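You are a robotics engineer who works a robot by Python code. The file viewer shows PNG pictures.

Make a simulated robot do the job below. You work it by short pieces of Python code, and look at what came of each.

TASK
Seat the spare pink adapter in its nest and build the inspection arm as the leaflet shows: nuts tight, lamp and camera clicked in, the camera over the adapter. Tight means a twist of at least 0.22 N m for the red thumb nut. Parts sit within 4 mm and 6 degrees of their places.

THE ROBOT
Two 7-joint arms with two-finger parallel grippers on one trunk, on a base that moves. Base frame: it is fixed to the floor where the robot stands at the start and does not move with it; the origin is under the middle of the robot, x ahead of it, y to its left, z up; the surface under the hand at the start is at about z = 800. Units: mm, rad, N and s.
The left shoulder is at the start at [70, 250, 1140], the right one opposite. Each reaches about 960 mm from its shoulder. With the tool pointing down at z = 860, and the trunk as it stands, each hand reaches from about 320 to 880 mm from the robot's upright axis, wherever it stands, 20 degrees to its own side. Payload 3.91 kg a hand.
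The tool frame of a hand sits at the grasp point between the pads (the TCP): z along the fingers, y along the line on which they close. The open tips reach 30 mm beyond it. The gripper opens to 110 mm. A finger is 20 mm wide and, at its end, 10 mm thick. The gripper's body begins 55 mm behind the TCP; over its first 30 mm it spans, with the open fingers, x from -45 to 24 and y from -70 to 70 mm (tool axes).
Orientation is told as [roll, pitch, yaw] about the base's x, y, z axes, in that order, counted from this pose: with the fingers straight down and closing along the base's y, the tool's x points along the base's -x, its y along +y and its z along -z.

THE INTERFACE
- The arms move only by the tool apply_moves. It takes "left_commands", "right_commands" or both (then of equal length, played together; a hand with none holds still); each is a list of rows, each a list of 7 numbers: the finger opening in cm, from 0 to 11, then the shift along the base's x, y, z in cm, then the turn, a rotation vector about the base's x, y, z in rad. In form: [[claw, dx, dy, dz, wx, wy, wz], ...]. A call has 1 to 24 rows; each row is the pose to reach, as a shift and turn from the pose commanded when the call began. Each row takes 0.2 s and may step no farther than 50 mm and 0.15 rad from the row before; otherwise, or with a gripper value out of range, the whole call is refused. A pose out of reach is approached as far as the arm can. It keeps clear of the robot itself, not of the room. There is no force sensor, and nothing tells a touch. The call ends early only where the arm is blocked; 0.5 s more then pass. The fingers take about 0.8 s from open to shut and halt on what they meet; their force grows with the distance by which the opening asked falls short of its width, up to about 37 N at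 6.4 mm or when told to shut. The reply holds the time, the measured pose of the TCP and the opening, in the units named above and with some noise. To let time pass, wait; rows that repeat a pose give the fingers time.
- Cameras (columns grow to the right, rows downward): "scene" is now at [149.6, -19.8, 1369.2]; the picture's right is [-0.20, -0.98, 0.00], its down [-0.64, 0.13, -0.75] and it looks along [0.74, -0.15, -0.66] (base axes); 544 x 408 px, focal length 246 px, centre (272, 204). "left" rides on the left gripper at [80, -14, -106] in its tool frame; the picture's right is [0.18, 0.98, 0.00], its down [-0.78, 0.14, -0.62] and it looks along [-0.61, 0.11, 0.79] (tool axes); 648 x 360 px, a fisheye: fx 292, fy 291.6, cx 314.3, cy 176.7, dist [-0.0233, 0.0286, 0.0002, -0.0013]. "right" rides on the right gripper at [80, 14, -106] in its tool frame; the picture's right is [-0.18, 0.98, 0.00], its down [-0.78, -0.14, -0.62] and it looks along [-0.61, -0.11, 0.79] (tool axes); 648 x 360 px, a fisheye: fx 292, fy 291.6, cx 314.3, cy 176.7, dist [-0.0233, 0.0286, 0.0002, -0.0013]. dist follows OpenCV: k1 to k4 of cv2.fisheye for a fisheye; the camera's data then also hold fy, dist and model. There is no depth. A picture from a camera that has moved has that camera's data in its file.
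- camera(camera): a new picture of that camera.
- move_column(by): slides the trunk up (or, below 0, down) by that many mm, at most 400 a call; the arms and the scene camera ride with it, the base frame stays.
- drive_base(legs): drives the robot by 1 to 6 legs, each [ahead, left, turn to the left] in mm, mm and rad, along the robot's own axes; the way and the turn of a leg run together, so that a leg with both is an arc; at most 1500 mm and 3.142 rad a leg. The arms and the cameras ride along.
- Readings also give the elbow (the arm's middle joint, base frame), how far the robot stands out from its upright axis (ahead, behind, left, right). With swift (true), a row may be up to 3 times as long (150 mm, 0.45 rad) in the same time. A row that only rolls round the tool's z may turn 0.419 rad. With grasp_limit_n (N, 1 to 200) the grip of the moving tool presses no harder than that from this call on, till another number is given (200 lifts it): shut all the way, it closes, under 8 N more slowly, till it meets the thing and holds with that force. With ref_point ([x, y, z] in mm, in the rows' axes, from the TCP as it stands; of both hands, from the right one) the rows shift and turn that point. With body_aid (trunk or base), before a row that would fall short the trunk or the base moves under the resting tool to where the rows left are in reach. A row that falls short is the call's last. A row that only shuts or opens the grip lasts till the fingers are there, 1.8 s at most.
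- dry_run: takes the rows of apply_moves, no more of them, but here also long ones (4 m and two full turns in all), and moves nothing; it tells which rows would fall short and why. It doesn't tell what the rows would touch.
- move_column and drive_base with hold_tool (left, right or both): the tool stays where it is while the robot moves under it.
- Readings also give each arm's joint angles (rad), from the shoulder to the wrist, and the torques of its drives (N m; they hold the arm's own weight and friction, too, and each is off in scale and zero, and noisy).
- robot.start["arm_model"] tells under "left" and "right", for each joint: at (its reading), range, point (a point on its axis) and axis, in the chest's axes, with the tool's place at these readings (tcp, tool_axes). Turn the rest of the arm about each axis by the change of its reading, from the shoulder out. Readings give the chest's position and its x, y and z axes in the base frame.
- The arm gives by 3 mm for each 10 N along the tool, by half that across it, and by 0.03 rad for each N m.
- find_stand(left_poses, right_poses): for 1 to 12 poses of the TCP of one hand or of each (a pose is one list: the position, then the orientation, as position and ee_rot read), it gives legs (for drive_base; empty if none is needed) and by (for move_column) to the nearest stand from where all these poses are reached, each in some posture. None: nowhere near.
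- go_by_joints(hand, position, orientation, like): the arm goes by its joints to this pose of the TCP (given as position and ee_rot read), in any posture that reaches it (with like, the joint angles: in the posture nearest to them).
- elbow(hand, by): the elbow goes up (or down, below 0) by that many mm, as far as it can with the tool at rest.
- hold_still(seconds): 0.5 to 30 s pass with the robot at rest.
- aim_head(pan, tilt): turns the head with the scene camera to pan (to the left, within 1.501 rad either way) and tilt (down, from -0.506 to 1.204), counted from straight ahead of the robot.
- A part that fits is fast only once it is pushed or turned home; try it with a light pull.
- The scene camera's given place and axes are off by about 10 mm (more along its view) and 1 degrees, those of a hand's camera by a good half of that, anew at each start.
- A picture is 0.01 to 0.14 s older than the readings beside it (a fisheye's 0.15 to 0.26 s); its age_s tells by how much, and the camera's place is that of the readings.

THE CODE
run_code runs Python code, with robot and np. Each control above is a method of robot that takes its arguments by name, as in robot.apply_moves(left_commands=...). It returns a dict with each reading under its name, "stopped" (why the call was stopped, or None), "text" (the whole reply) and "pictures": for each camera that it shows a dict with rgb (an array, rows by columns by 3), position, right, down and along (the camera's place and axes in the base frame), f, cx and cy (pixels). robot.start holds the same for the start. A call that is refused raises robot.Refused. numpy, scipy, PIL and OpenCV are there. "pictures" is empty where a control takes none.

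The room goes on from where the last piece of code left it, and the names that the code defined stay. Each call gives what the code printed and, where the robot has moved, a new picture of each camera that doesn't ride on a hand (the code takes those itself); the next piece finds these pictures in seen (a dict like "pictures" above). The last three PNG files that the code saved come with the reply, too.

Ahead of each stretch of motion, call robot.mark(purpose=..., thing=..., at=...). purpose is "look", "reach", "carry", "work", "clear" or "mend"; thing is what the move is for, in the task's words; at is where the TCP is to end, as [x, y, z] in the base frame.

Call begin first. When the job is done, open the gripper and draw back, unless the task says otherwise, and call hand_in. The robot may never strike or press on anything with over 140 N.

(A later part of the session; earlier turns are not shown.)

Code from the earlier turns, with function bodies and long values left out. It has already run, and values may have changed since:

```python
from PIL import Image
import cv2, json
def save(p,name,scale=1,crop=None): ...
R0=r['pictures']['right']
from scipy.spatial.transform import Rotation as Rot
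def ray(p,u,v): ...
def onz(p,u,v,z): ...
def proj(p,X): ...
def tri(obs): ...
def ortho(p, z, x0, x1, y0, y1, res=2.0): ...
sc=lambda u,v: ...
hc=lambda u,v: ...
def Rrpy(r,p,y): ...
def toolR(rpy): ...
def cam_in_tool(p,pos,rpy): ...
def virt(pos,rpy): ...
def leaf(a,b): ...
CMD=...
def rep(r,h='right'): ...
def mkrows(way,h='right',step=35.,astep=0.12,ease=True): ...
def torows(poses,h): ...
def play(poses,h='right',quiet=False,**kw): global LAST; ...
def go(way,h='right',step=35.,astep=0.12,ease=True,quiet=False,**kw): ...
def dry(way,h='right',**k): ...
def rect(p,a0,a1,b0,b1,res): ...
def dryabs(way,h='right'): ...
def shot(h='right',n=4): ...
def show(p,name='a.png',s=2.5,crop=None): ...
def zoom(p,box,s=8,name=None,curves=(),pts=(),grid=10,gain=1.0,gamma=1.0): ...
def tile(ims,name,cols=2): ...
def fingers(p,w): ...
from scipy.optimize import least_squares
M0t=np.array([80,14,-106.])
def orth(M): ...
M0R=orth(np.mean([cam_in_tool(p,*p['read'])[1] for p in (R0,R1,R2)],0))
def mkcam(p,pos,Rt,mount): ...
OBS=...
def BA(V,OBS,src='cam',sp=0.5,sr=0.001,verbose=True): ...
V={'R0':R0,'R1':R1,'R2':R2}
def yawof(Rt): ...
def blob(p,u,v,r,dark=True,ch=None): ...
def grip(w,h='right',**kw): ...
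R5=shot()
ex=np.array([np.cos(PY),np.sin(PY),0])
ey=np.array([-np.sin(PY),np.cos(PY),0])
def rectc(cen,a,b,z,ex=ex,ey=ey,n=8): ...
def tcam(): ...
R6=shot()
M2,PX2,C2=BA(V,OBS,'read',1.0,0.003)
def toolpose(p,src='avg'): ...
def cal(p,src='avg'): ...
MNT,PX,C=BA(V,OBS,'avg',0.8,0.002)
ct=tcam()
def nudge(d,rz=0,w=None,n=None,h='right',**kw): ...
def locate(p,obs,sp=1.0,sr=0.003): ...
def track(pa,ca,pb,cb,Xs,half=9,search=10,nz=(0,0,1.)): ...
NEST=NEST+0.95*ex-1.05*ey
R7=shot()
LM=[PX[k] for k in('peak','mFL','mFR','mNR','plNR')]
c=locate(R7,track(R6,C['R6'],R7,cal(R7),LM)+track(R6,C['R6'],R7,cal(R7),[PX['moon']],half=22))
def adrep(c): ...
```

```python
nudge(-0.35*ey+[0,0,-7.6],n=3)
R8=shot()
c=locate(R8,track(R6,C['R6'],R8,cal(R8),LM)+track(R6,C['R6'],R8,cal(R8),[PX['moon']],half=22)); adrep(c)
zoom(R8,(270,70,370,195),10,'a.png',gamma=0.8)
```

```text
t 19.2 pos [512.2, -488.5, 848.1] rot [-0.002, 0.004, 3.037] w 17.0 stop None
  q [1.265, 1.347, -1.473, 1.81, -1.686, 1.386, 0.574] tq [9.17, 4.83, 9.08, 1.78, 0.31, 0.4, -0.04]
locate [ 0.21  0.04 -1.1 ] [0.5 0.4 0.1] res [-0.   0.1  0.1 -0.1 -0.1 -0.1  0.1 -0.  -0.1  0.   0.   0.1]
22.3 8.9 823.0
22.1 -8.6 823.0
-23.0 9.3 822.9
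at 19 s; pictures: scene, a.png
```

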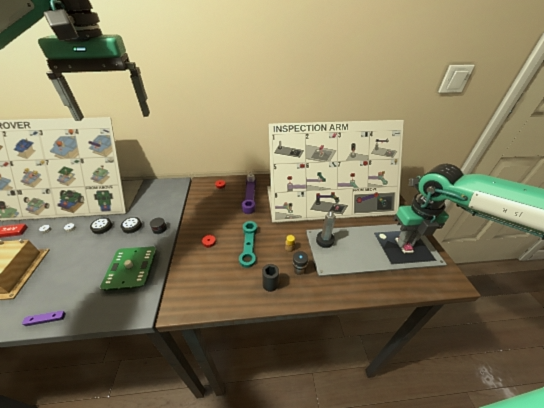

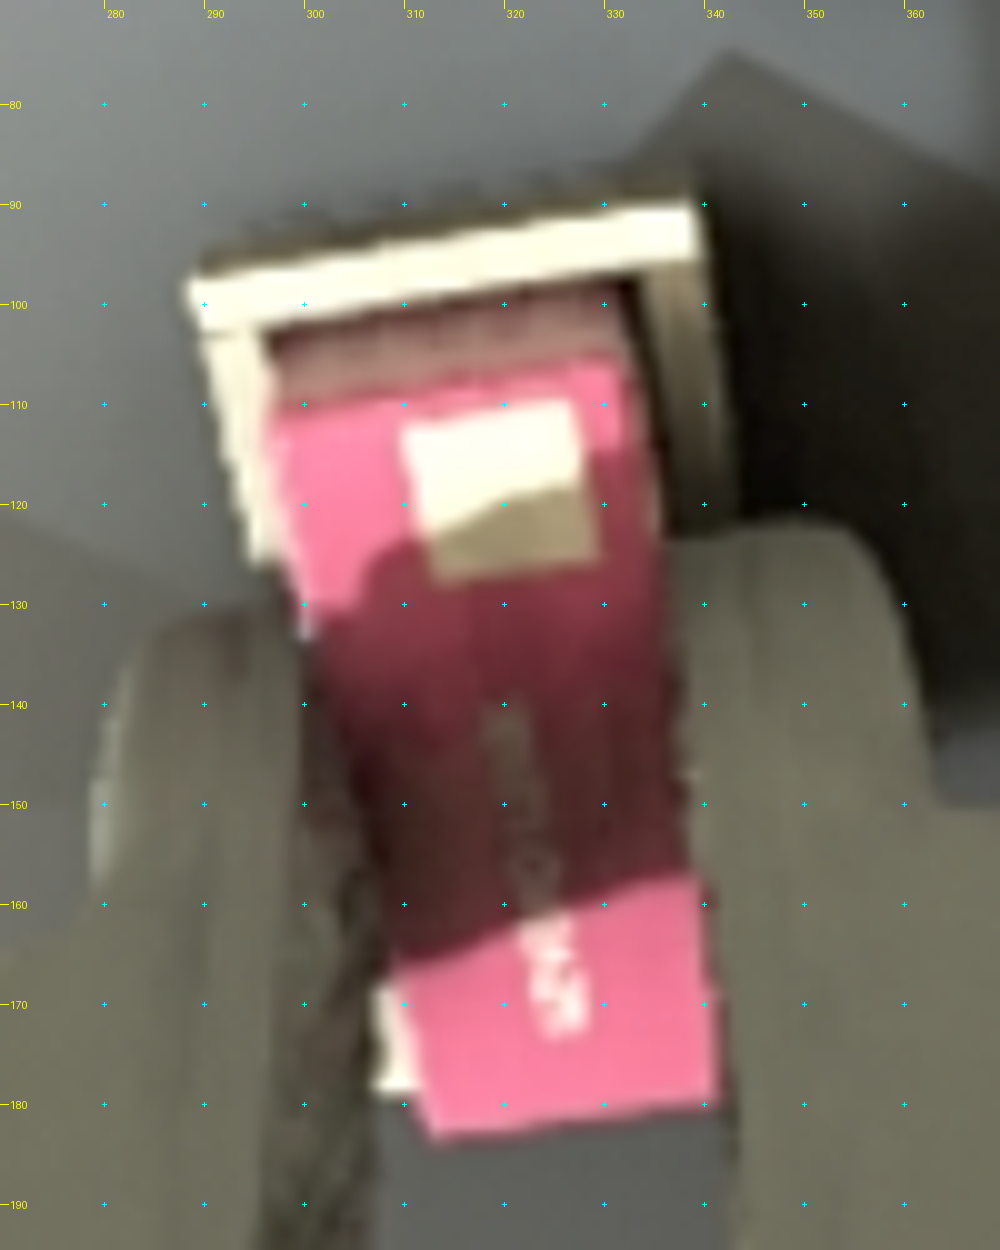

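```python
robot.mark(purpose='clear',thing='pink adapter',at=[513,-489,885])
p,Q,w=CMD['right']
play([(p+[0,0,1.5],Q,30.)],quiet=True) if False else None
play([(p+[0,0,1.2],Q,28.),(p+[0,0,1.5],Q,32.),(p+[0,0,2],Q,34.),(p+[0,0,8],Q,38.),(p+[0,0,24],Q,42.),(p+[0,0,38],Q,46.)])
R9=shot()
c=locate(R9,track(R6,C['R6'],R9,cal(R9),LM)+track(R6,C['R6'],R9,cal(R9),[PX['moon']],half=22)); C9=c
zoom(R9,(280,55,365,165),12,'a.png',gamma=0.8,curves=[proj(c,rectc(NEST,22.6,8.9,821.3)),proj(c,rectc(NEST,26.3,12.8,814.6))])
```

```text
t 20.7 pos [510.9, -489.0, 881.9] rot [0.0, -0.002, 3.036] w 46.1 stop None
  q [1.306, 1.361, -1.433, 1.833, -1.656, 1.466, 0.576] tq [11.2, 3.41, 11.5, 1.53, 0.12, 0.05, -0.01]
locate [-0.19 -0.93 -1.7 ] [ 0.6 -1.  -0.5] res [ 0.1  0.2 -0.  -0.1 -0.1 -0.1  0.1  0. ]
at 21 s; pictures: scene, a.png
```

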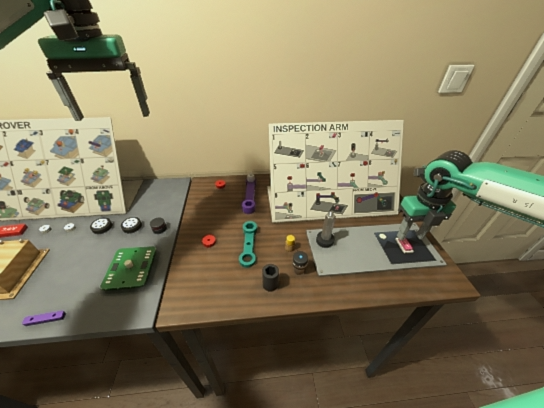

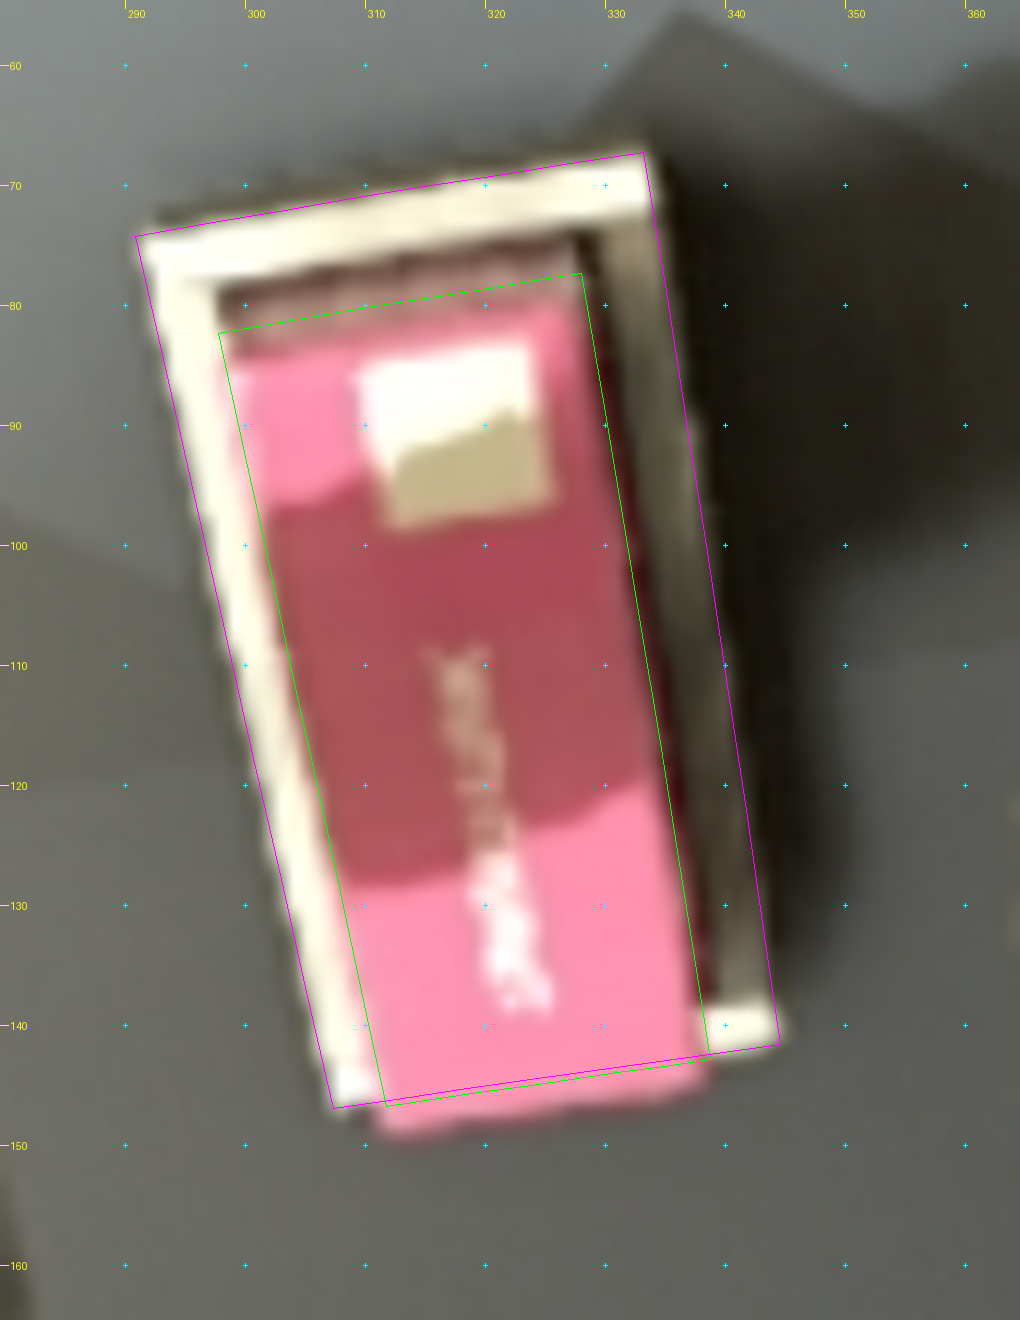

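```python
def virt(pos,rpy): return mkcam(R0,np.array(pos,float),toolR(rpy),MNT)
def circ(c,r,z,n=40,a0=0):
    a=a0+np.linspace(0,2*np.pi,n+1); return np.stack([c[0]+r*np.cos(a),c[1]+r*np.sin(a),np.full(n+1,z)],1)
print('sleeve',tri([(C['R0'],429.2,58.0),(C['R5'],36.5,231.5)]))
print('post base',onz(C['R0'],310.8,127.5,820),onz(C['R5'],87,93,820))
zoom(R5,(0,45,135,250),6,'b.png',gamma=0.8)
ims=[]
for pos,rpy in [([520,-250,985],[0,0,-1.9]),([515,-280,975],[0,0,-1.6]),([545,-260,985],[0,0,-1.7]),([505,-230,985],[0,0,-1.2])]:
    q=virt(pos,rpy); im=R9['rgb'].copy()
    for cc,rr,z in [((577,-268),24,820),((577,-268),11,910),((475,-87),17,858),((500,-170),18,860),((580,-167),10,845),(NEST,20,820)]:
        cv2.polylines(im,[proj(q,circ(cc,rr,z)).astype(np.int32)],False,(255,0,0),1)
    ims.append(im)
Image.fromarray(np.vstack([np.hstack(ims[:2]),np.hstack(ims[2:])])).save('a.png')
```

```text
sleeve (array([475.58 , -87.732, 858.354]), [array([0., 0.]), array([0., 0.])])
post base [ 579.264 -272.168  820.   ] [ 577.663 -268.149  820.   ]
at 21 s; pictures: b.png, a.png
```

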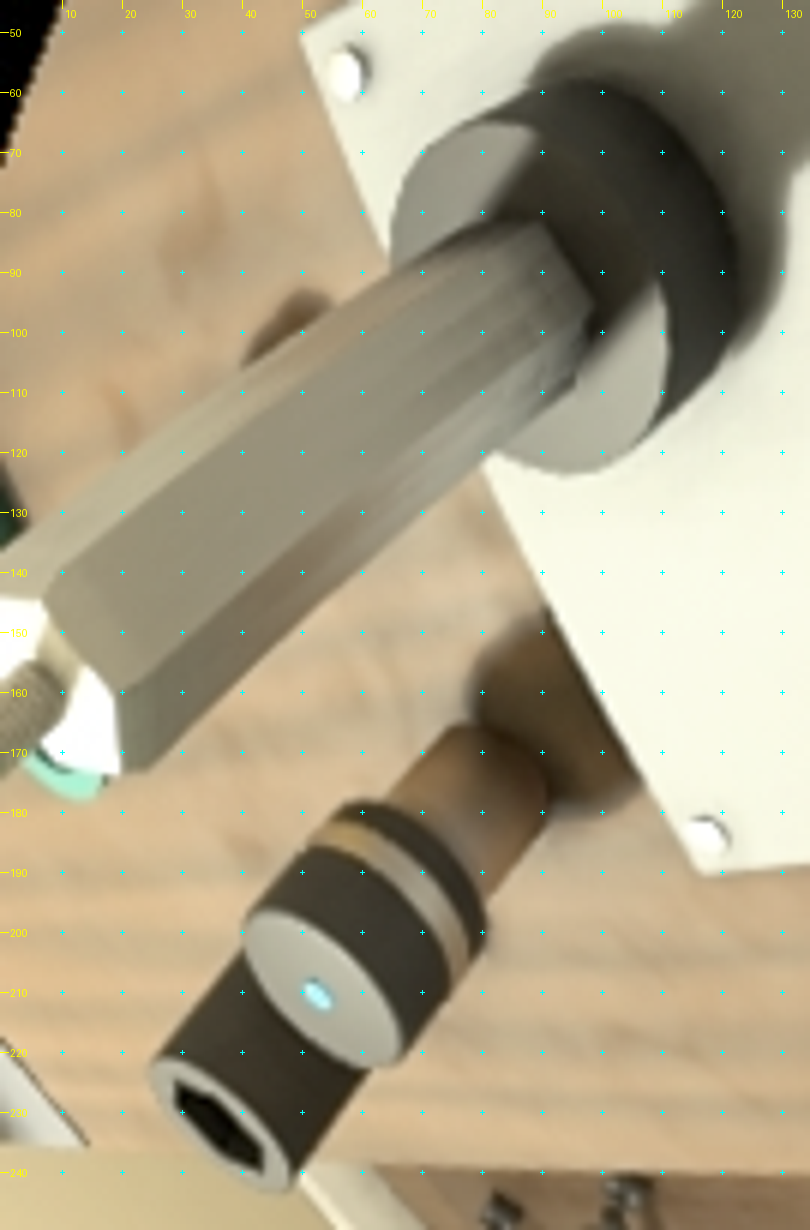

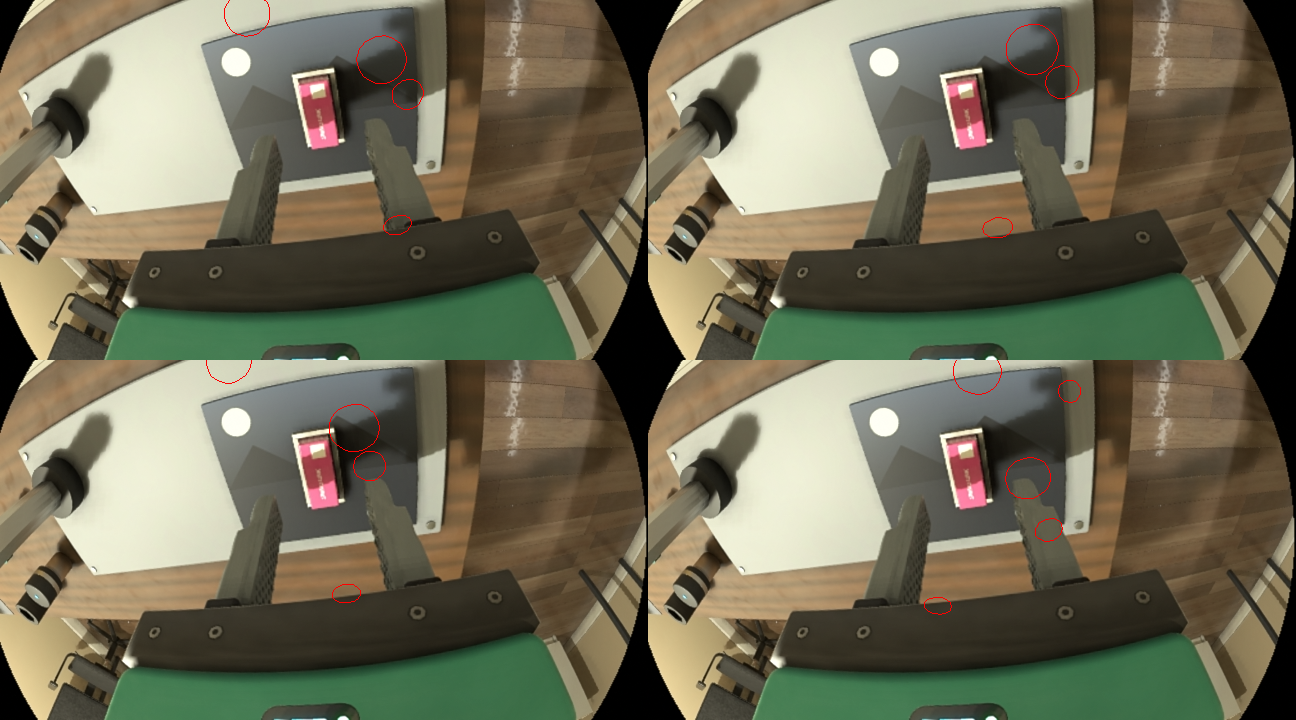

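```python
robot.mark(purpose='reach',thing='black sleeve',at=[475.6,-87.7,868])
go([([510,-440,935],[0,0,-2.85],50),([500,-290,965],[0,0,-1.62],58)],step=38,astep=0.13)
R10=shot(n=8); show(R10,'a.png',3)
```

```text
t 24.1 pos [498.3, -288.7, 966.2] rot [0.0, -0.004, -1.618] w 57.7 stop None
  q [1.485, 1.061, -1.414, 2.08, -1.573, 1.665, -0.508] tq [13.44, 1.09, 10.73, 0.48, 0.12, -0.01, 0.04]
at 24 s; pictures: scene, a.png
```

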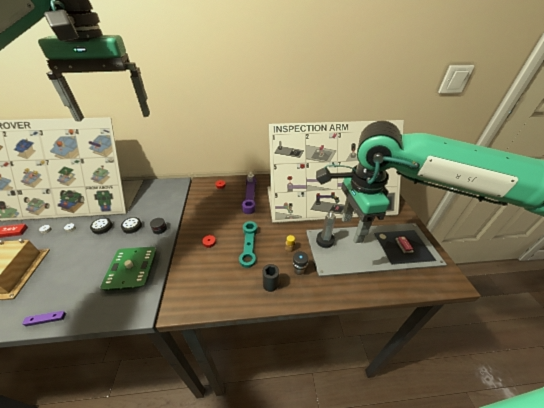

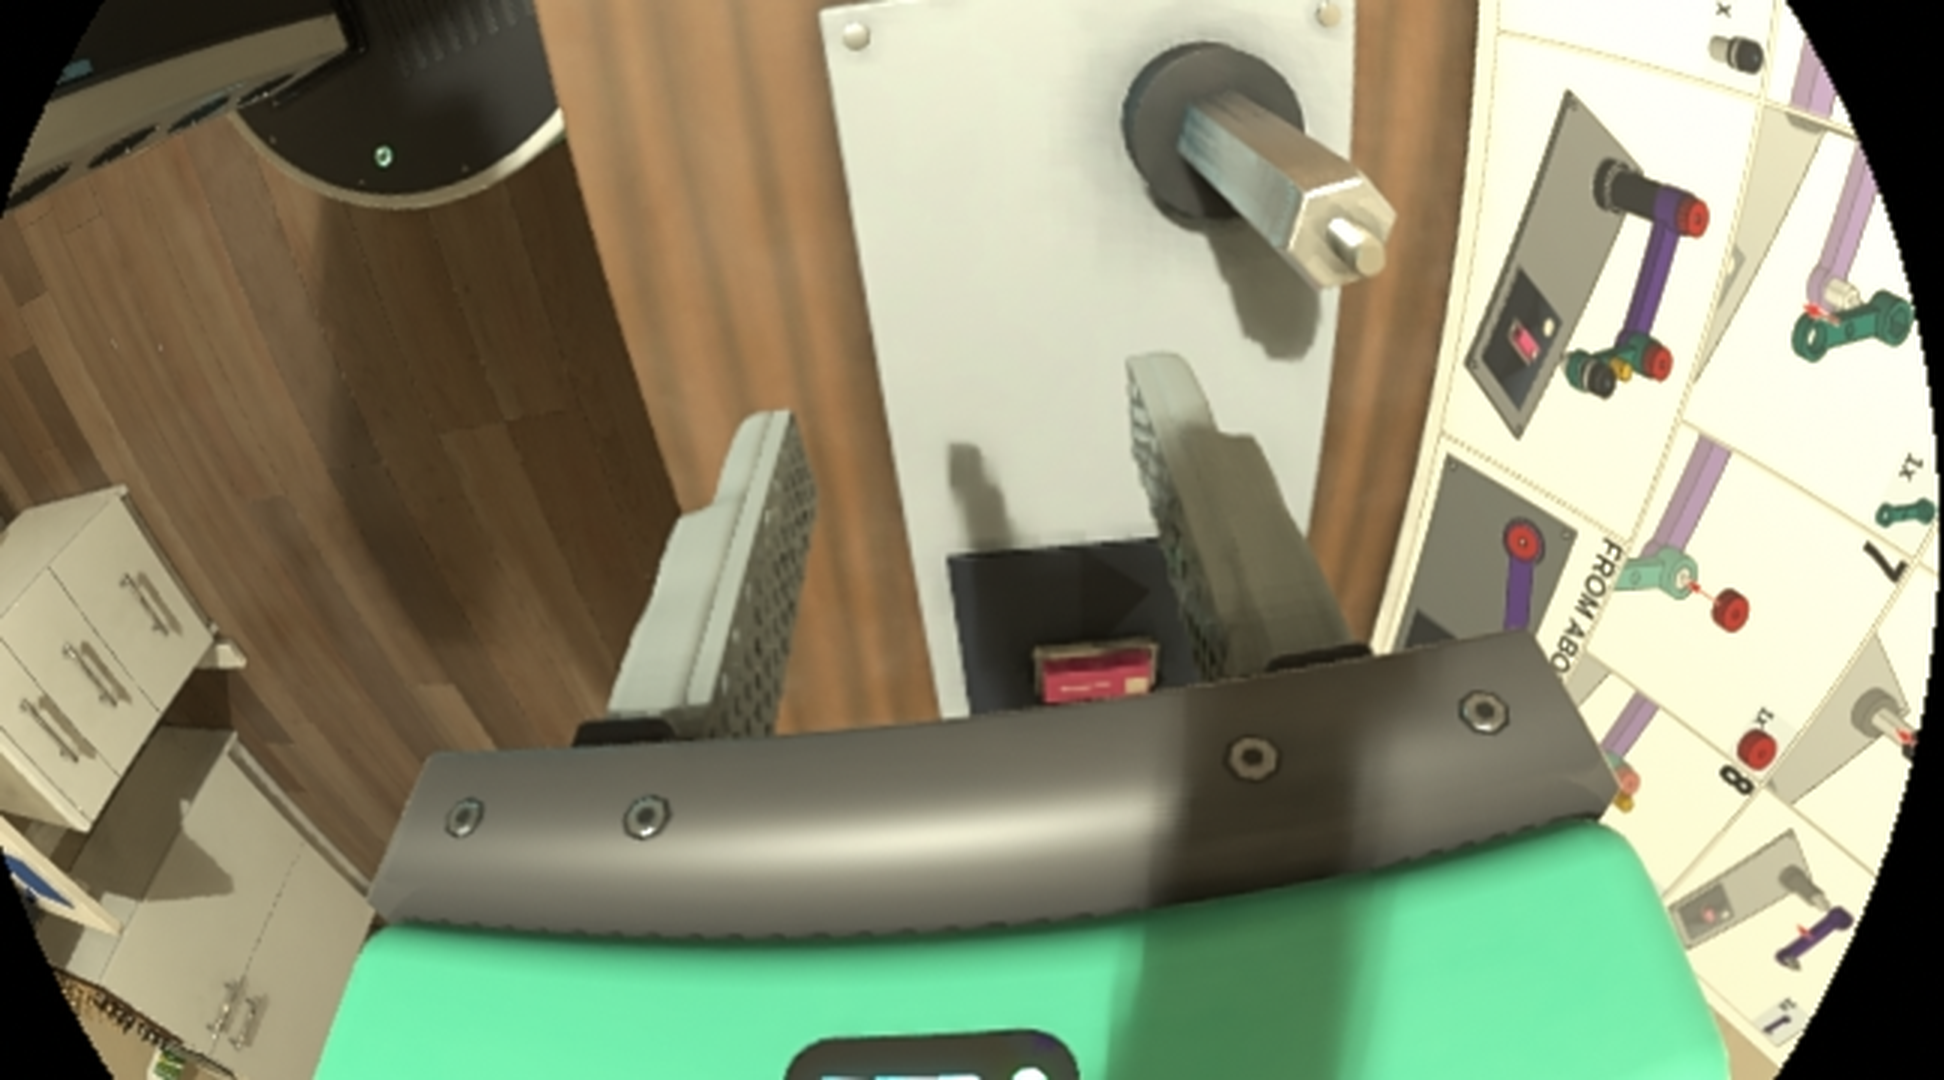

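```python
zoom(R10,(365,5,475,105),13,'a.png')
c=cal(R10)
tile([zoom(R10,(335,205,395,240),14,gamma=0.6),zoom(R10,(262,0,300,30),14),zoom(R10,(305,170,350,200),14,gamma=0.6),zoom(R10,(365,180,400,215),14,gamma=0.5)],'b.png')
zoom(R10,(480,140,560,220),12,'c.png')
```

```text
at 24 s; pictures: a.png, b.png, c.png
```

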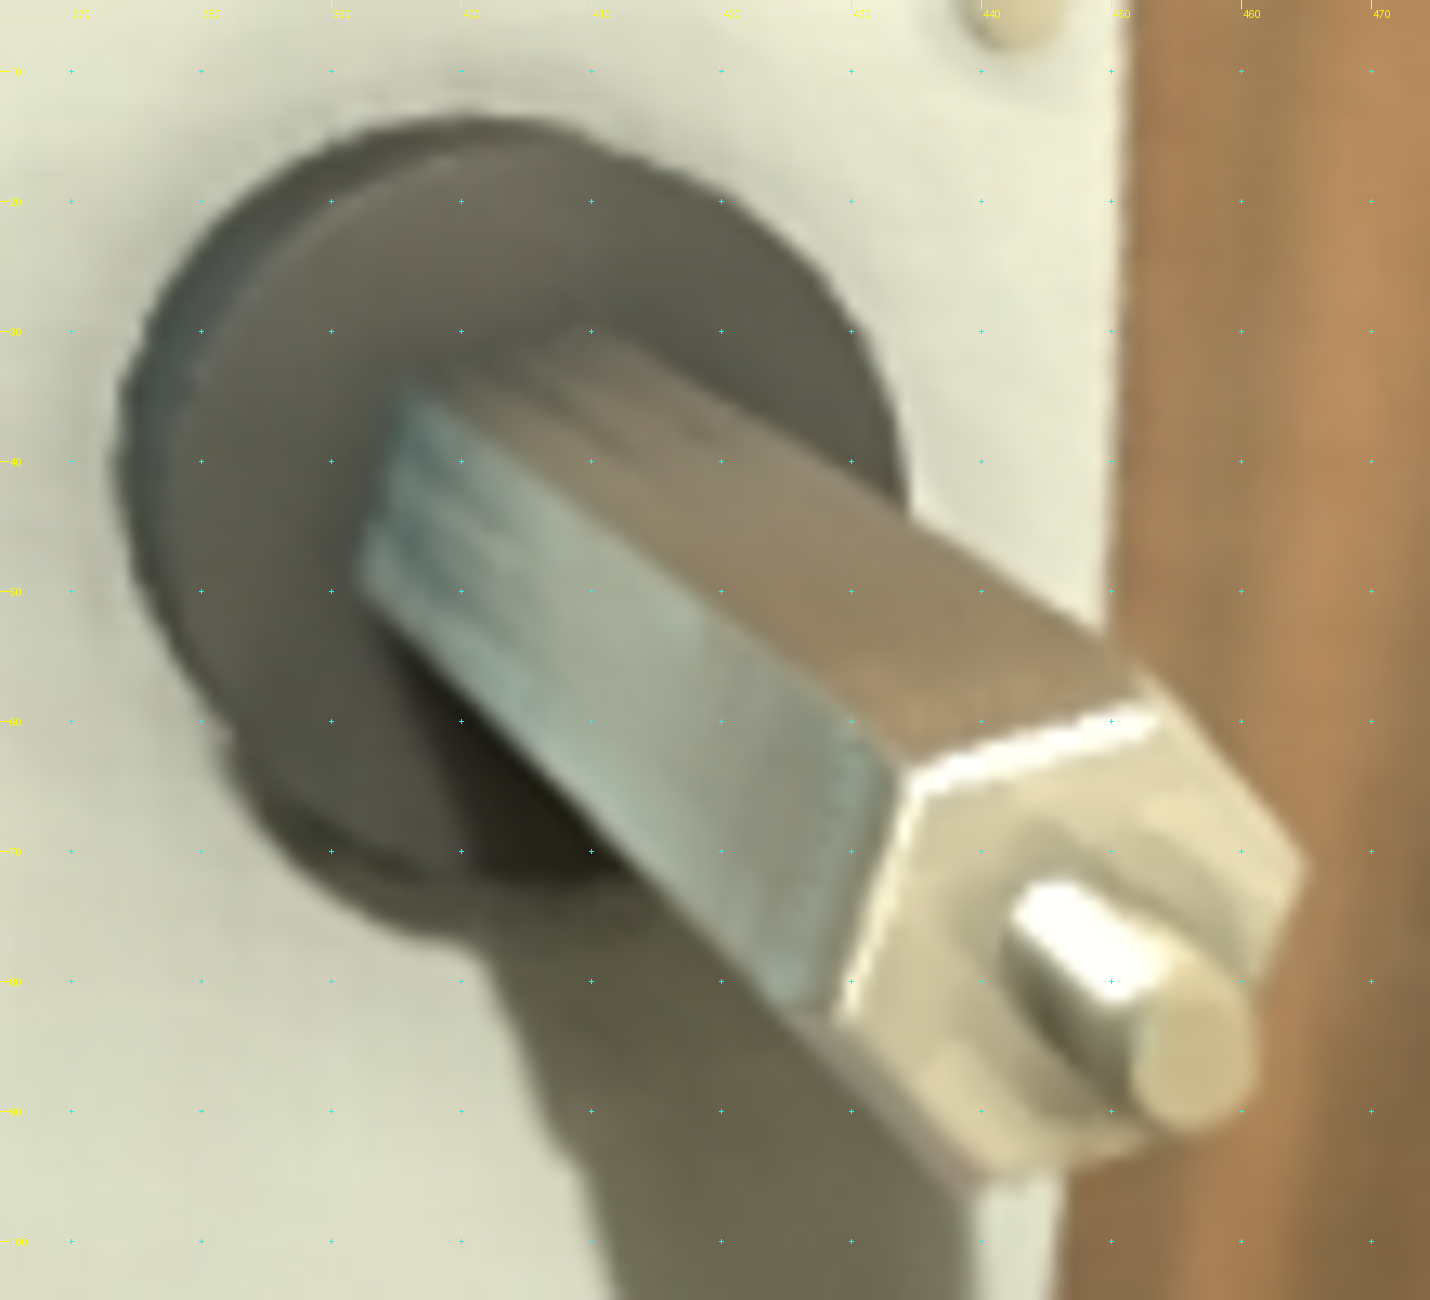

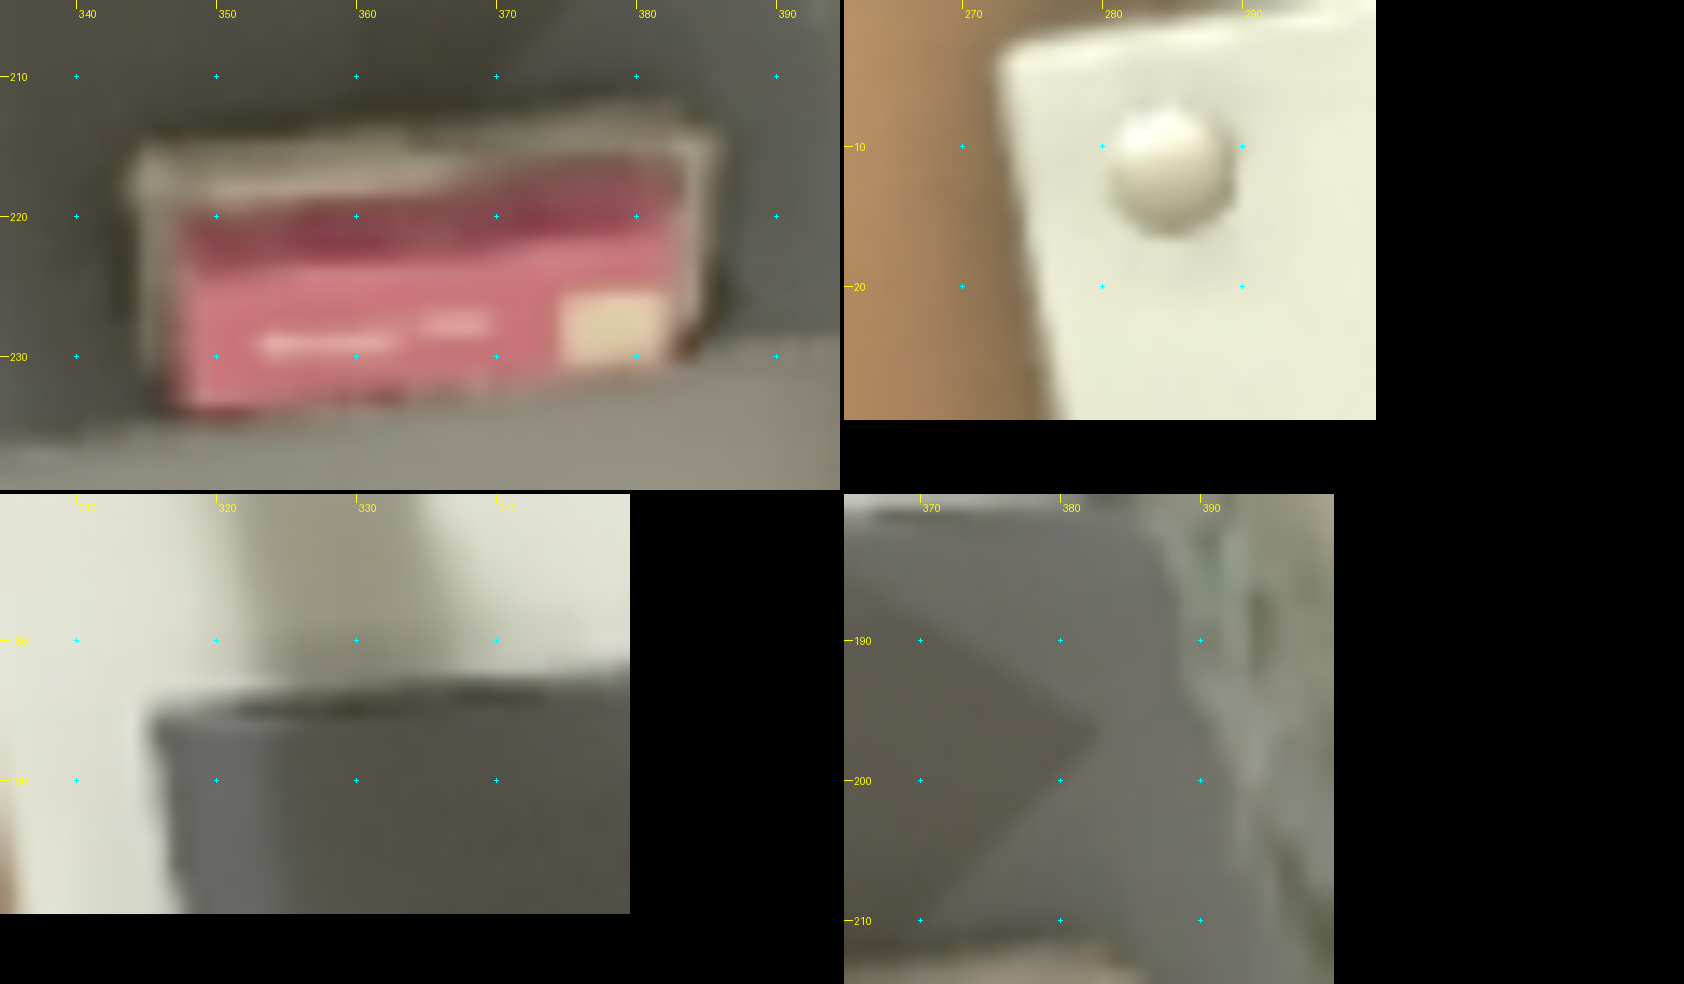

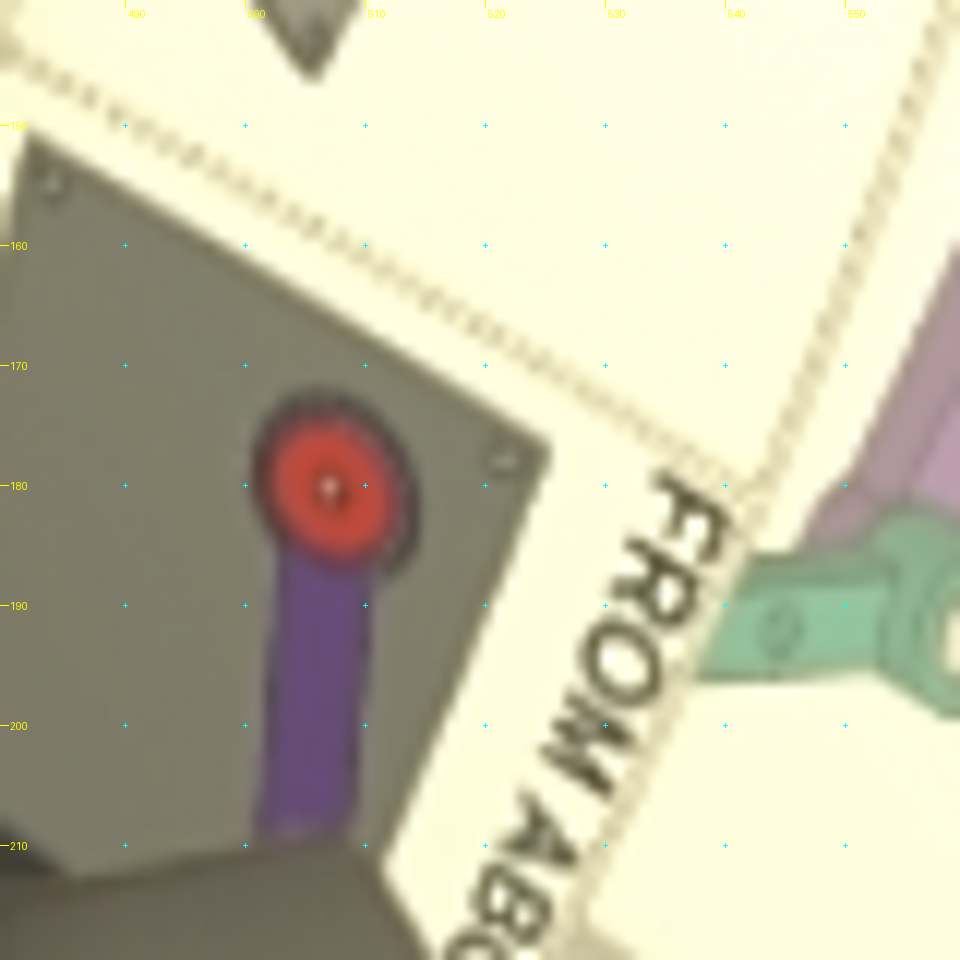

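```python
V['R10']=R10
OBS['plNL']['R10']=(272.6,3.3);OBS['peak']['R10']=(383,196.6);OBS['lnut']['R10']=(507.1,180.1)
OBS['lpT']={'R1':(199.6,47.5),'R10':(525.7,176.7)};OBS['lpB']={'R0':(249.2,177.5),'R10':(481.8,150.4)};OBS['mNL']={'R10':(315.4,195.8),'R0':(207.6,77.9)}
OBS['slv']={'R0':(429.2,58.0),'R5':(36.5,231.7)}
MNT,PX,C=BA(V,OBS,'avg',0.8,0.002)
HV=[('R10','t',(434.3,64.3)),('R10','t',(453.6,58.8)),('R10','t',(465.2,70.7)),('R10','t',(441.5,96.2)),('R10','t',(429,83)),
('R10','b',(395.8,33.3)),('R10','b',(410.5,29.5)),('R10','b',(391.6,49)),('R10','s',(456.3,85)),
('R5','t',(7.2,144.8)),('R5','t',(18.6,160.3)),('R5','t',(19.6,173.7)),('R5','b',(89.7,81.7)),('R5','b',(98.6,95.3)),('R5','b',(95.5,108)),
('R0','t',(300.4,158)),('R0','t',(306.7,150.8)),('R0','t',(315.3,151.5)),('R0','t',(318.2,158.5)),('R0','b',(307,120.6)),('R0','b',(316,121.5))]
def fpost(x):
    r=[]
    for n,k,uv in HV:
        P={'t':circ(x[:2],x[3],x[4],6,x[2]),'b':circ(x[:2],x[5],x[6],6,x[2]),'s':np.array([[x[0],x[1],x[7]]])}[k]
        d=proj(C[n],P)-uv; r.append(d[np.argmin(np.hypot(*d.T))])
    return np.ravel(r)
best=min((least_squares(fpost,[578,-269,a,11,908,12,820,922]) for a in np.radians([0,15,30,45])),key=lambda s:s.cost)
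POST=best.x; print(POST,np.degrees(POST[2])%60,best.fun.round(1))
c=C['R10']
for uv in [(347.5,224.5),(383,221.3)]: print([((onz(c,*uv,z)-NEST)@ex).round(1) for z in (821,823)],[((onz(c,*uv,z)-NEST)@ey).round(1) for z in (821,823)])
```

```text
avg cost 53.830609082469216 mount [-0.844 -2.251  1.834] [6.934 9.065 0.283] fing [-0.341  0.84  -0.11 ] sd [0.544 0.338 0.678] [1.828 2.389 1.76 ]
   R0 [ 0.943 -0.113 -0.16 ] [ 0.33  -0.473 -0.025]
   R1 [-0.088 -0.676 -0.884] [-0.377  0.481 -1.904]
   R2 [-0.416 -0.077 -0.104] [-0.604  0.044 -0.02 ]
   R3 [-0.509  0.475  0.508] [ 0.051 -0.046  0.452]
   R5 [ 0.113 -1.06  -0.287] [-0.841 -0.851 -0.46 ]
   R6 [0.39  0.423 1.272] [ 0.513  0.244 -0.015]
   R10 [-0.335  0.975 -0.161] [ 0.533 -0.804  0.013]
   nut1 [643.51   59.376 812.32 ] sd [0.9 0.7 1.3] [[-0.2, 0.1], [-0.0, 0.1], [0.1, -0.1]]
   phex [764.012 -74.289 826.458] sd [1.  0.8 1.3] [[-0.1, 0.0], [0.4, 0.1], [-0.2, 0.0]]
   lBL [ 689.019 -138.091  799.505] sd [0.9 0.8 1.4] [[0.2, 0.0], [-0.0, -0.3]]
   nine [ 727.906 -158.165  878.333] sd [0.9 0.7 1.2] [[0.1, -0.0], [-0.1, -0.0], [0.0, 0.0]]
   plFR [ 593.603 -589.069  802.637] sd [2. 4. 4.] [[-0.0, 0.1], [-0.0, -0.1]]
   lnut [ 683.94  -426.205  850.294] sd [2.  1.9 2.5] [[-0.0, 0.0], [0.0, -0.2], [0.1, 0.1]]
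   a1 [501.178  69.616 811.769] sd [0.6 0.7 1.3] [[-0.3, 0.1], [-0.1, 0.3], [0.1, -0.1]]
   a2 [518.683  69.281 812.55 ] sd [0.6 0.7 1.3] [[0.1, -0.1], [-0.1, 0.1], [-0.1, 0.0]]
   a3 [518.119  23.946 811.886] sd [0.6 0.7 1.2] [[0.2, -0.1], [0.1, -0.3], [-0.1, 0.1]]
   a4 [499.97   24.155 812.076] sd [0.6 0.7 1.2] [[0.0, -0.1], [-0.1, 0.2], [-0.1, 0.0]]
   plFL [ 630.002 -233.119  806.896] sd [0.7 0.8 1.2] [[-0.1, -0.1], [-0.1, -0.2]]
   plNL [ 471.986 -214.984  805.973] sd [0.5 0.7 1.3] [[0.0, -0.0], [0.1, 0.1], [-0.1, 0.1]]
   plNR [ 433.768 -568.053  806.047] sd [0.9 0.9 1.3] [[-0.0, -0.1], [0.3, -0.1], [0.1, 0.1]]
   mFL [ 577.156 -431.374  809.205] sd [0.5 0.6 1.3] [[0.0, 0.1], [-0.5, -0.5], [-0.2, -0.2]]
   mFR [ 563.384 -560.303  809.543] sd [0.7 1.  1.6] [[0.1, 0.0], [0.2, -0.0], [-0.0, 0.0]]
   mNR [ 449.576 -547.977  808.848] sd [0.9 0.8 1.2] [[0.1, -0.1], [-0.2, -0.1], [-0.1, 0.1]]
   moon [ 558.616 -448.753  809.555] sd [0.5 0.6 1.2] [[0.1, -0.1], [0.2, 0.0], [-0.0, 0.1]]
   peak [ 540.281 -453.246  809.044] sd [0.5 0.6 1.1] [[-0.2, -0.0], [0.4, -0.2], [0.3, 0.1], [0.4, 0.1]]
   camdot [ 500.39  -170.405  859.766] sd [0.6 0.8 1.1] [[0.1, -0.1], [0.1, 0.1], [-0.0, 0.1]]
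   niFL [ 537.17  -482.564  814.585] sd [0.7 0.6 1.6] [[0.1, 0.2], [-0.1, -0.2]]
   niFR [ 535.148 -501.523  814.836] sd [0.7 0.7 1.6] [[-0.0, -0.0], [0.0, 0.0]]
   lpT [ 694.608 -408.91   868.642] sd [2.8 2.4 2.9] [[0.0, 0.1], [-0.1, -0.0]]
   lpB [ 664.565 -406.381  813.475] sd [1.9 1.8 3. ] [[0.0, -0.1], [0.1, 0.0]]
   mNL [ 464.742 -410.22   834.672] sd [0.8 1.6 2.6] [[-0.5, -0.5], [-0.6, 5.1]]
   slv [475.625 -87.963 858.024] sd [0.6 1.  1.4] [[-0.0, -0.0], [-0.0, -0.0]]
[ 576.73  -271.672    0.155   12.251  912.777   13.721  824.52   926.335] 8.89695539636145 [-0.2 -0.6 -0.9 -0.3 -0.7  1.7 -0.9 -0.5 -0.8 -0.2 -0.4  1.1 -0.2  0.6
  0.2  0.3 -0.4  0.5 -2.  -1.2 -1.1 -0.5 -0.7 -0.3 -0.  -0.6  0.1 -0.2
 -0.   0.5  0.3 -1.5 -0.1 -0.1  0.4  0.7  0.5  0.9  1.  -0.5  0.6  0.1]
[np.float64(-23.5), np.float64(-23.6)] [np.float64(8.3), np.float64(10.5)]
[np.float64(21.6), np.float64(21.2)] [np.float64(8.0), np.float64(10.1)]
at 24 s; pictures: none, as the robot has not moved
```

```python
OBS['mNL']['R10']=(315.4,185.8)
MNT,PX,C=BA(V,OBS,'avg',0.8,0.002,verbose=False); print(MNT,PX['mNL'])
best=least_squares(fpost,POST); POST=best.x; print(POST,np.degrees(POST[2]))
c=C['R0']; hv=[onz(c,*uv,858)-PX['slv'] for uv in [(429.2,48),(437,53.3),(437.7,62),(430,67.7),(421.3,62.8),(420.7,54.2)]]
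print([(np.degrees(np.arctan2(v[1],v[0])).round(1),np.hypot(*v[:2]).round(1)) for v in hv])
go([([485,-170,945],[0,0,-1.55],58),([476.5,-90,918],[0,0,-1.5],58)],step=35)
R11=shot(n=8); show(R11,'a.png',3)
```

```text
[-0.749 -2.117  1.866  0.008  0.008  0.   ] [ 463.359 -418.506  808.975]
[ 576.779 -271.847    0.153   12.257  912.954   13.739  824.747  926.695] 8.748823622980883
[(np.float64(177.4), np.float64(14.4)), (np.float64(116.5), np.float64(13.5)), (np.float64(62.0), np.float64(14.6)), (np.float64(3.7), np.float64(14.5)), (np.float64(-62.1), np.float64(13.4)), (np.float64(-117.2), np.float64(13.7))]
t 26.5 pos [476.1, -89.0, 919.1] rot [0.001, -0.001, -1.502] w 57.7 stop None
  q [1.449, 0.585, -1.501, 2.054, -1.667, 1.618, -0.178] tq [16.68, 0.79, 10.94, 1.69, 0.08, 0.09, -0.06]
at 27 s; pictures: scene, a.png
```

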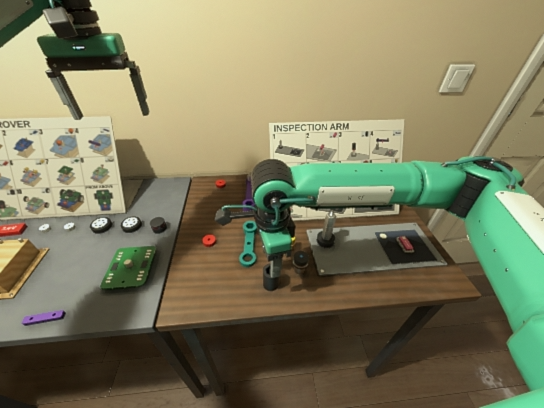

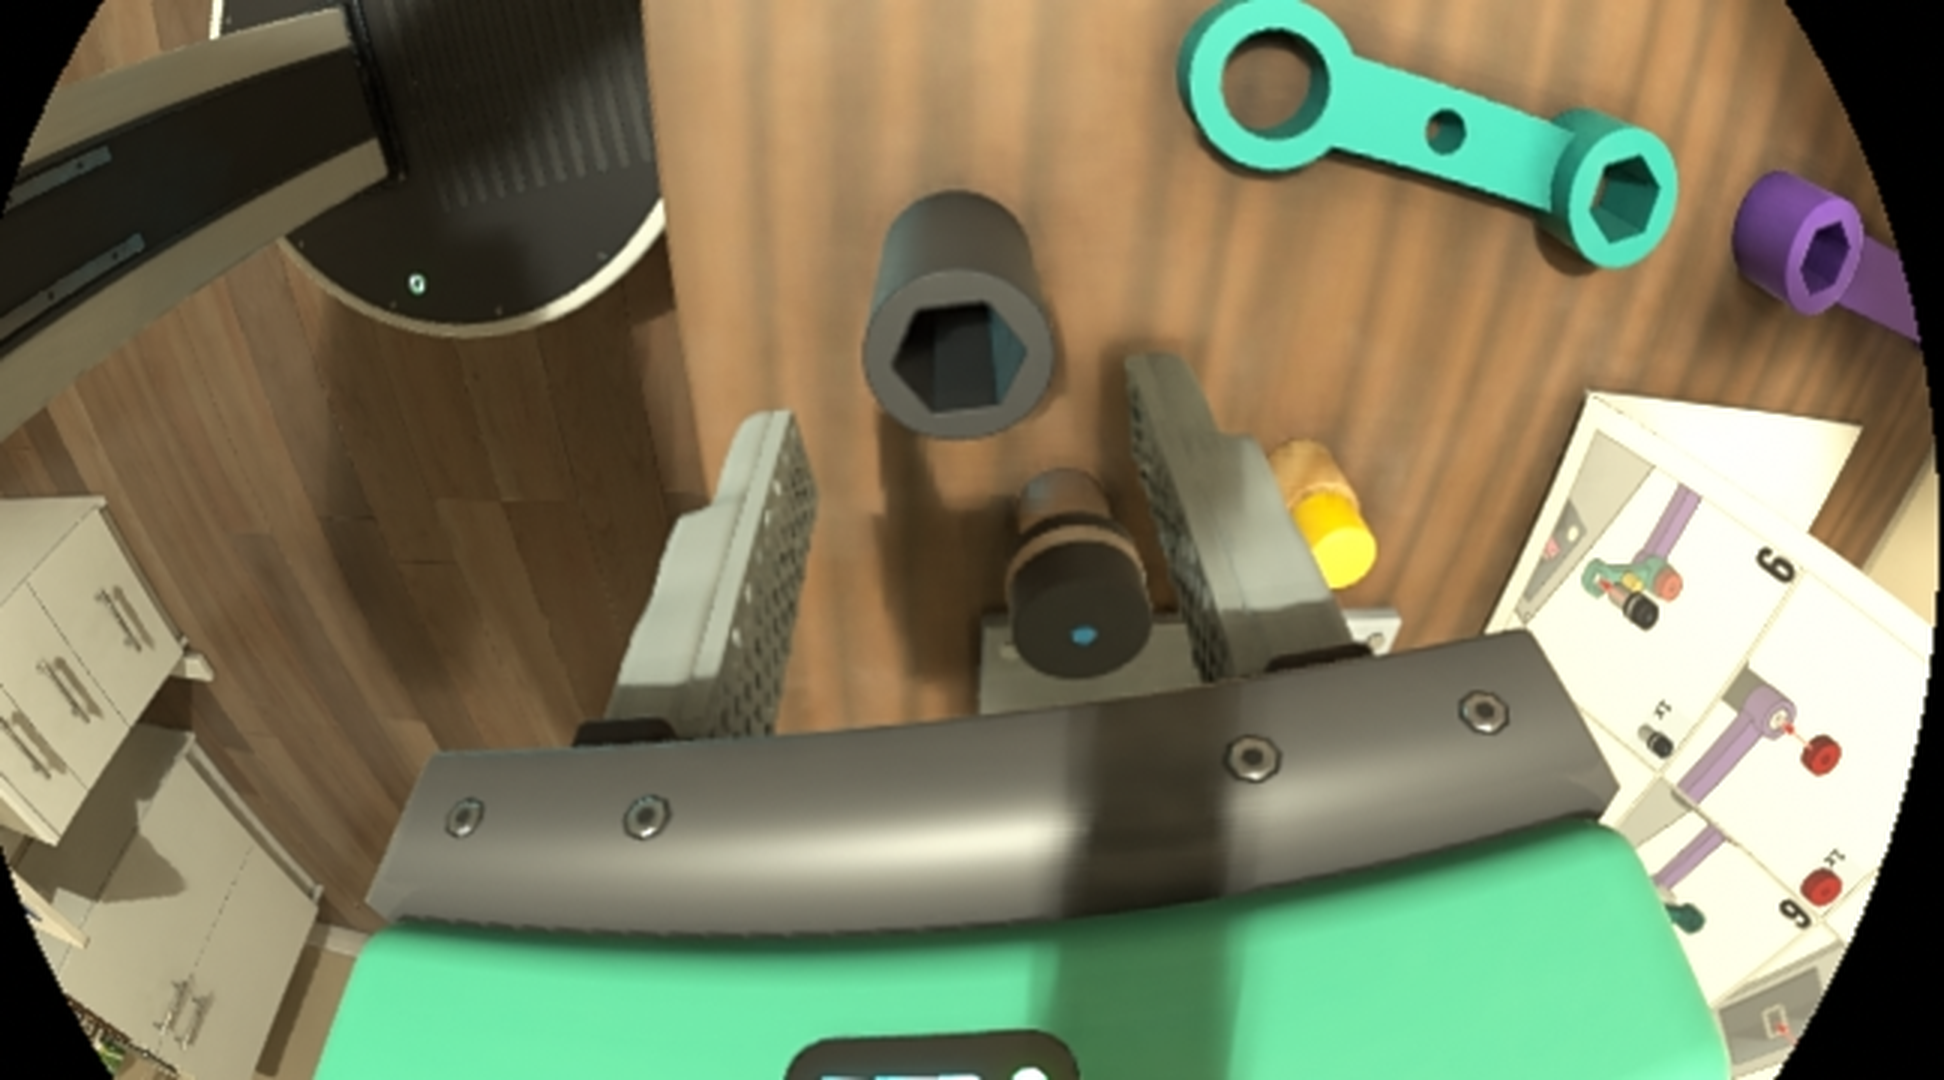

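```python
from scipy.ndimage import map_coordinates, gaussian_filter1d
def hexpts(c,R,z,a,m=5,edges=range(6)):
    v=circ(c,R,z,6,a); t=np.linspace(0.18,0.82,m)[:,None]
    P=np.concatenate([v[i]+t*(v[i+1]-v[i]) for i in edges]); T=np.concatenate([np.tile((v[i+1]-v[i])/R,(m,1)) for i in edges]); return P,T
def arcpts(c,R,z,a0=0,a1=360,n=36):
    a=np.radians(np.linspace(a0,a1,n,endpoint=(a1-a0)<359)); return np.stack([c[0]+R*np.cos(a),c[1]+R*np.sin(a),np.full(n,z)],1),np.stack([-np.sin(a),np.cos(a),0*a],1)
def linpts(A,B,n=8):
    A=np.array(A,float);B=np.array(B,float);t=np.linspace(0,1,n)[:,None]; return A+t*(B-A),np.tile((B-A)/np.linalg.norm(B-A),(n,1))
def findedges(c,P,T,rad,minc=4):
    uv=proj(c,P); t=proj(c,P+0.2*T)-uv; t/=np.linalg.norm(t,axis=1,keepdims=True); n=np.stack([-t[:,1],t[:,0]],1)
    s=np.arange(-rad-1.5,rad+1.51,0.125); img=c['rgb'].astype(float); prof=0
    for o in(-0.8,0,0.8):
        q=uv[:,None]+s[None,:,None]*n[:,None]+o*t[:,None]
        prof=prof+np.stack([map_coordinates(img[...,k],[q[...,1],q[...,0]],order=3,mode='nearest') for k in range(3)],-1)/3
    g=np.linalg.norm(gaussian_filter1d(prof,4,axis=1,order=1),axis=2)*8; g[:,np.abs(s)>rad]=0
    i=g.argmax(1); ok=(g.max(1)>minc)&(np.abs(s[i])<rad-0.1)&(uv[:,0]>1)&(uv[:,0]<646)&(uv[:,1]>1)&(uv[:,1]<358)
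    return uv+s[i][:,None]*n,n,ok
def efit(model,x0,rads=(3,2,1.5),prior=None,verbose=True,draw=None):
    """model(x) -> list of (cam,(P,T))"""
    x=np.array(x0,float)
    for rad in rads:
        E=[findedges(c,P,T,rad) for c,(P,T) in model(x)]
        def f(x):
            r=[((proj(c,P)-e)*n).sum(1)[ok]/0.3 for (c,(P,T)),(e,n,ok) in zip(model(x),E)]
            if prior is not None: r.append(np.array(prior(x),float))
            return np.concatenate(r)
        s=least_squares(f,x,loss='cauchy',f_scale=1.5,x_scale='jac'); x=s.x
    sd=np.sqrt(np.diag(np.linalg.pinv(s.jac.T@s.jac)))
    if verbose: print('fit',x.round(3),'sd',sd.round(3),'n',len(s.fun),'medres px',(np.median(np.abs(s.fun))*0.3).round(2))
    efit.E=E
    return x
def ov(c,parts,box,s,name=None,**k):
    return zoom(c,box,s,name,pts=np.concatenate([proj(c,P) for P,T in parts]),**k)
V['R11']=R11
OBS['camdot']['R11']=blob(R11,361,211,7,False,2); 
tile([zoom(R11,(580,60,630,110),9),zoom(R11,(515,115,555,155),9),zoom(R11,(315,192,355,232),9,gamma=0.6),zoom(R11,(445,190,485,230),9),zoom(R11,(575,170,615,210),9),zoom(R11,(515,35,565,95),7)],'b.png',3)
c=cal(R11)
m=lambda x:[(c,arcpts(x[:2],x[2],858)),(c,hexpts(x[:2],x[3],858,x[4]))]
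print(onz(c,319.3,118.3,858))
x=efit(m,[*onz(c,319.3,118.3,858)[:2],19.5,14.1,0.0])
ov(c,[a[1] for a in m(x)],(275,55,365,155),10,'a.png')
```

```text
[475.819 -89.547 858.   ]
fit [475.546 -90.245  20.036  14.423   0.024] sd [0.083 0.057 0.066 0.08  0.017] n 66 medres px 0.37
at 27 s; pictures: b.png, a.png
```

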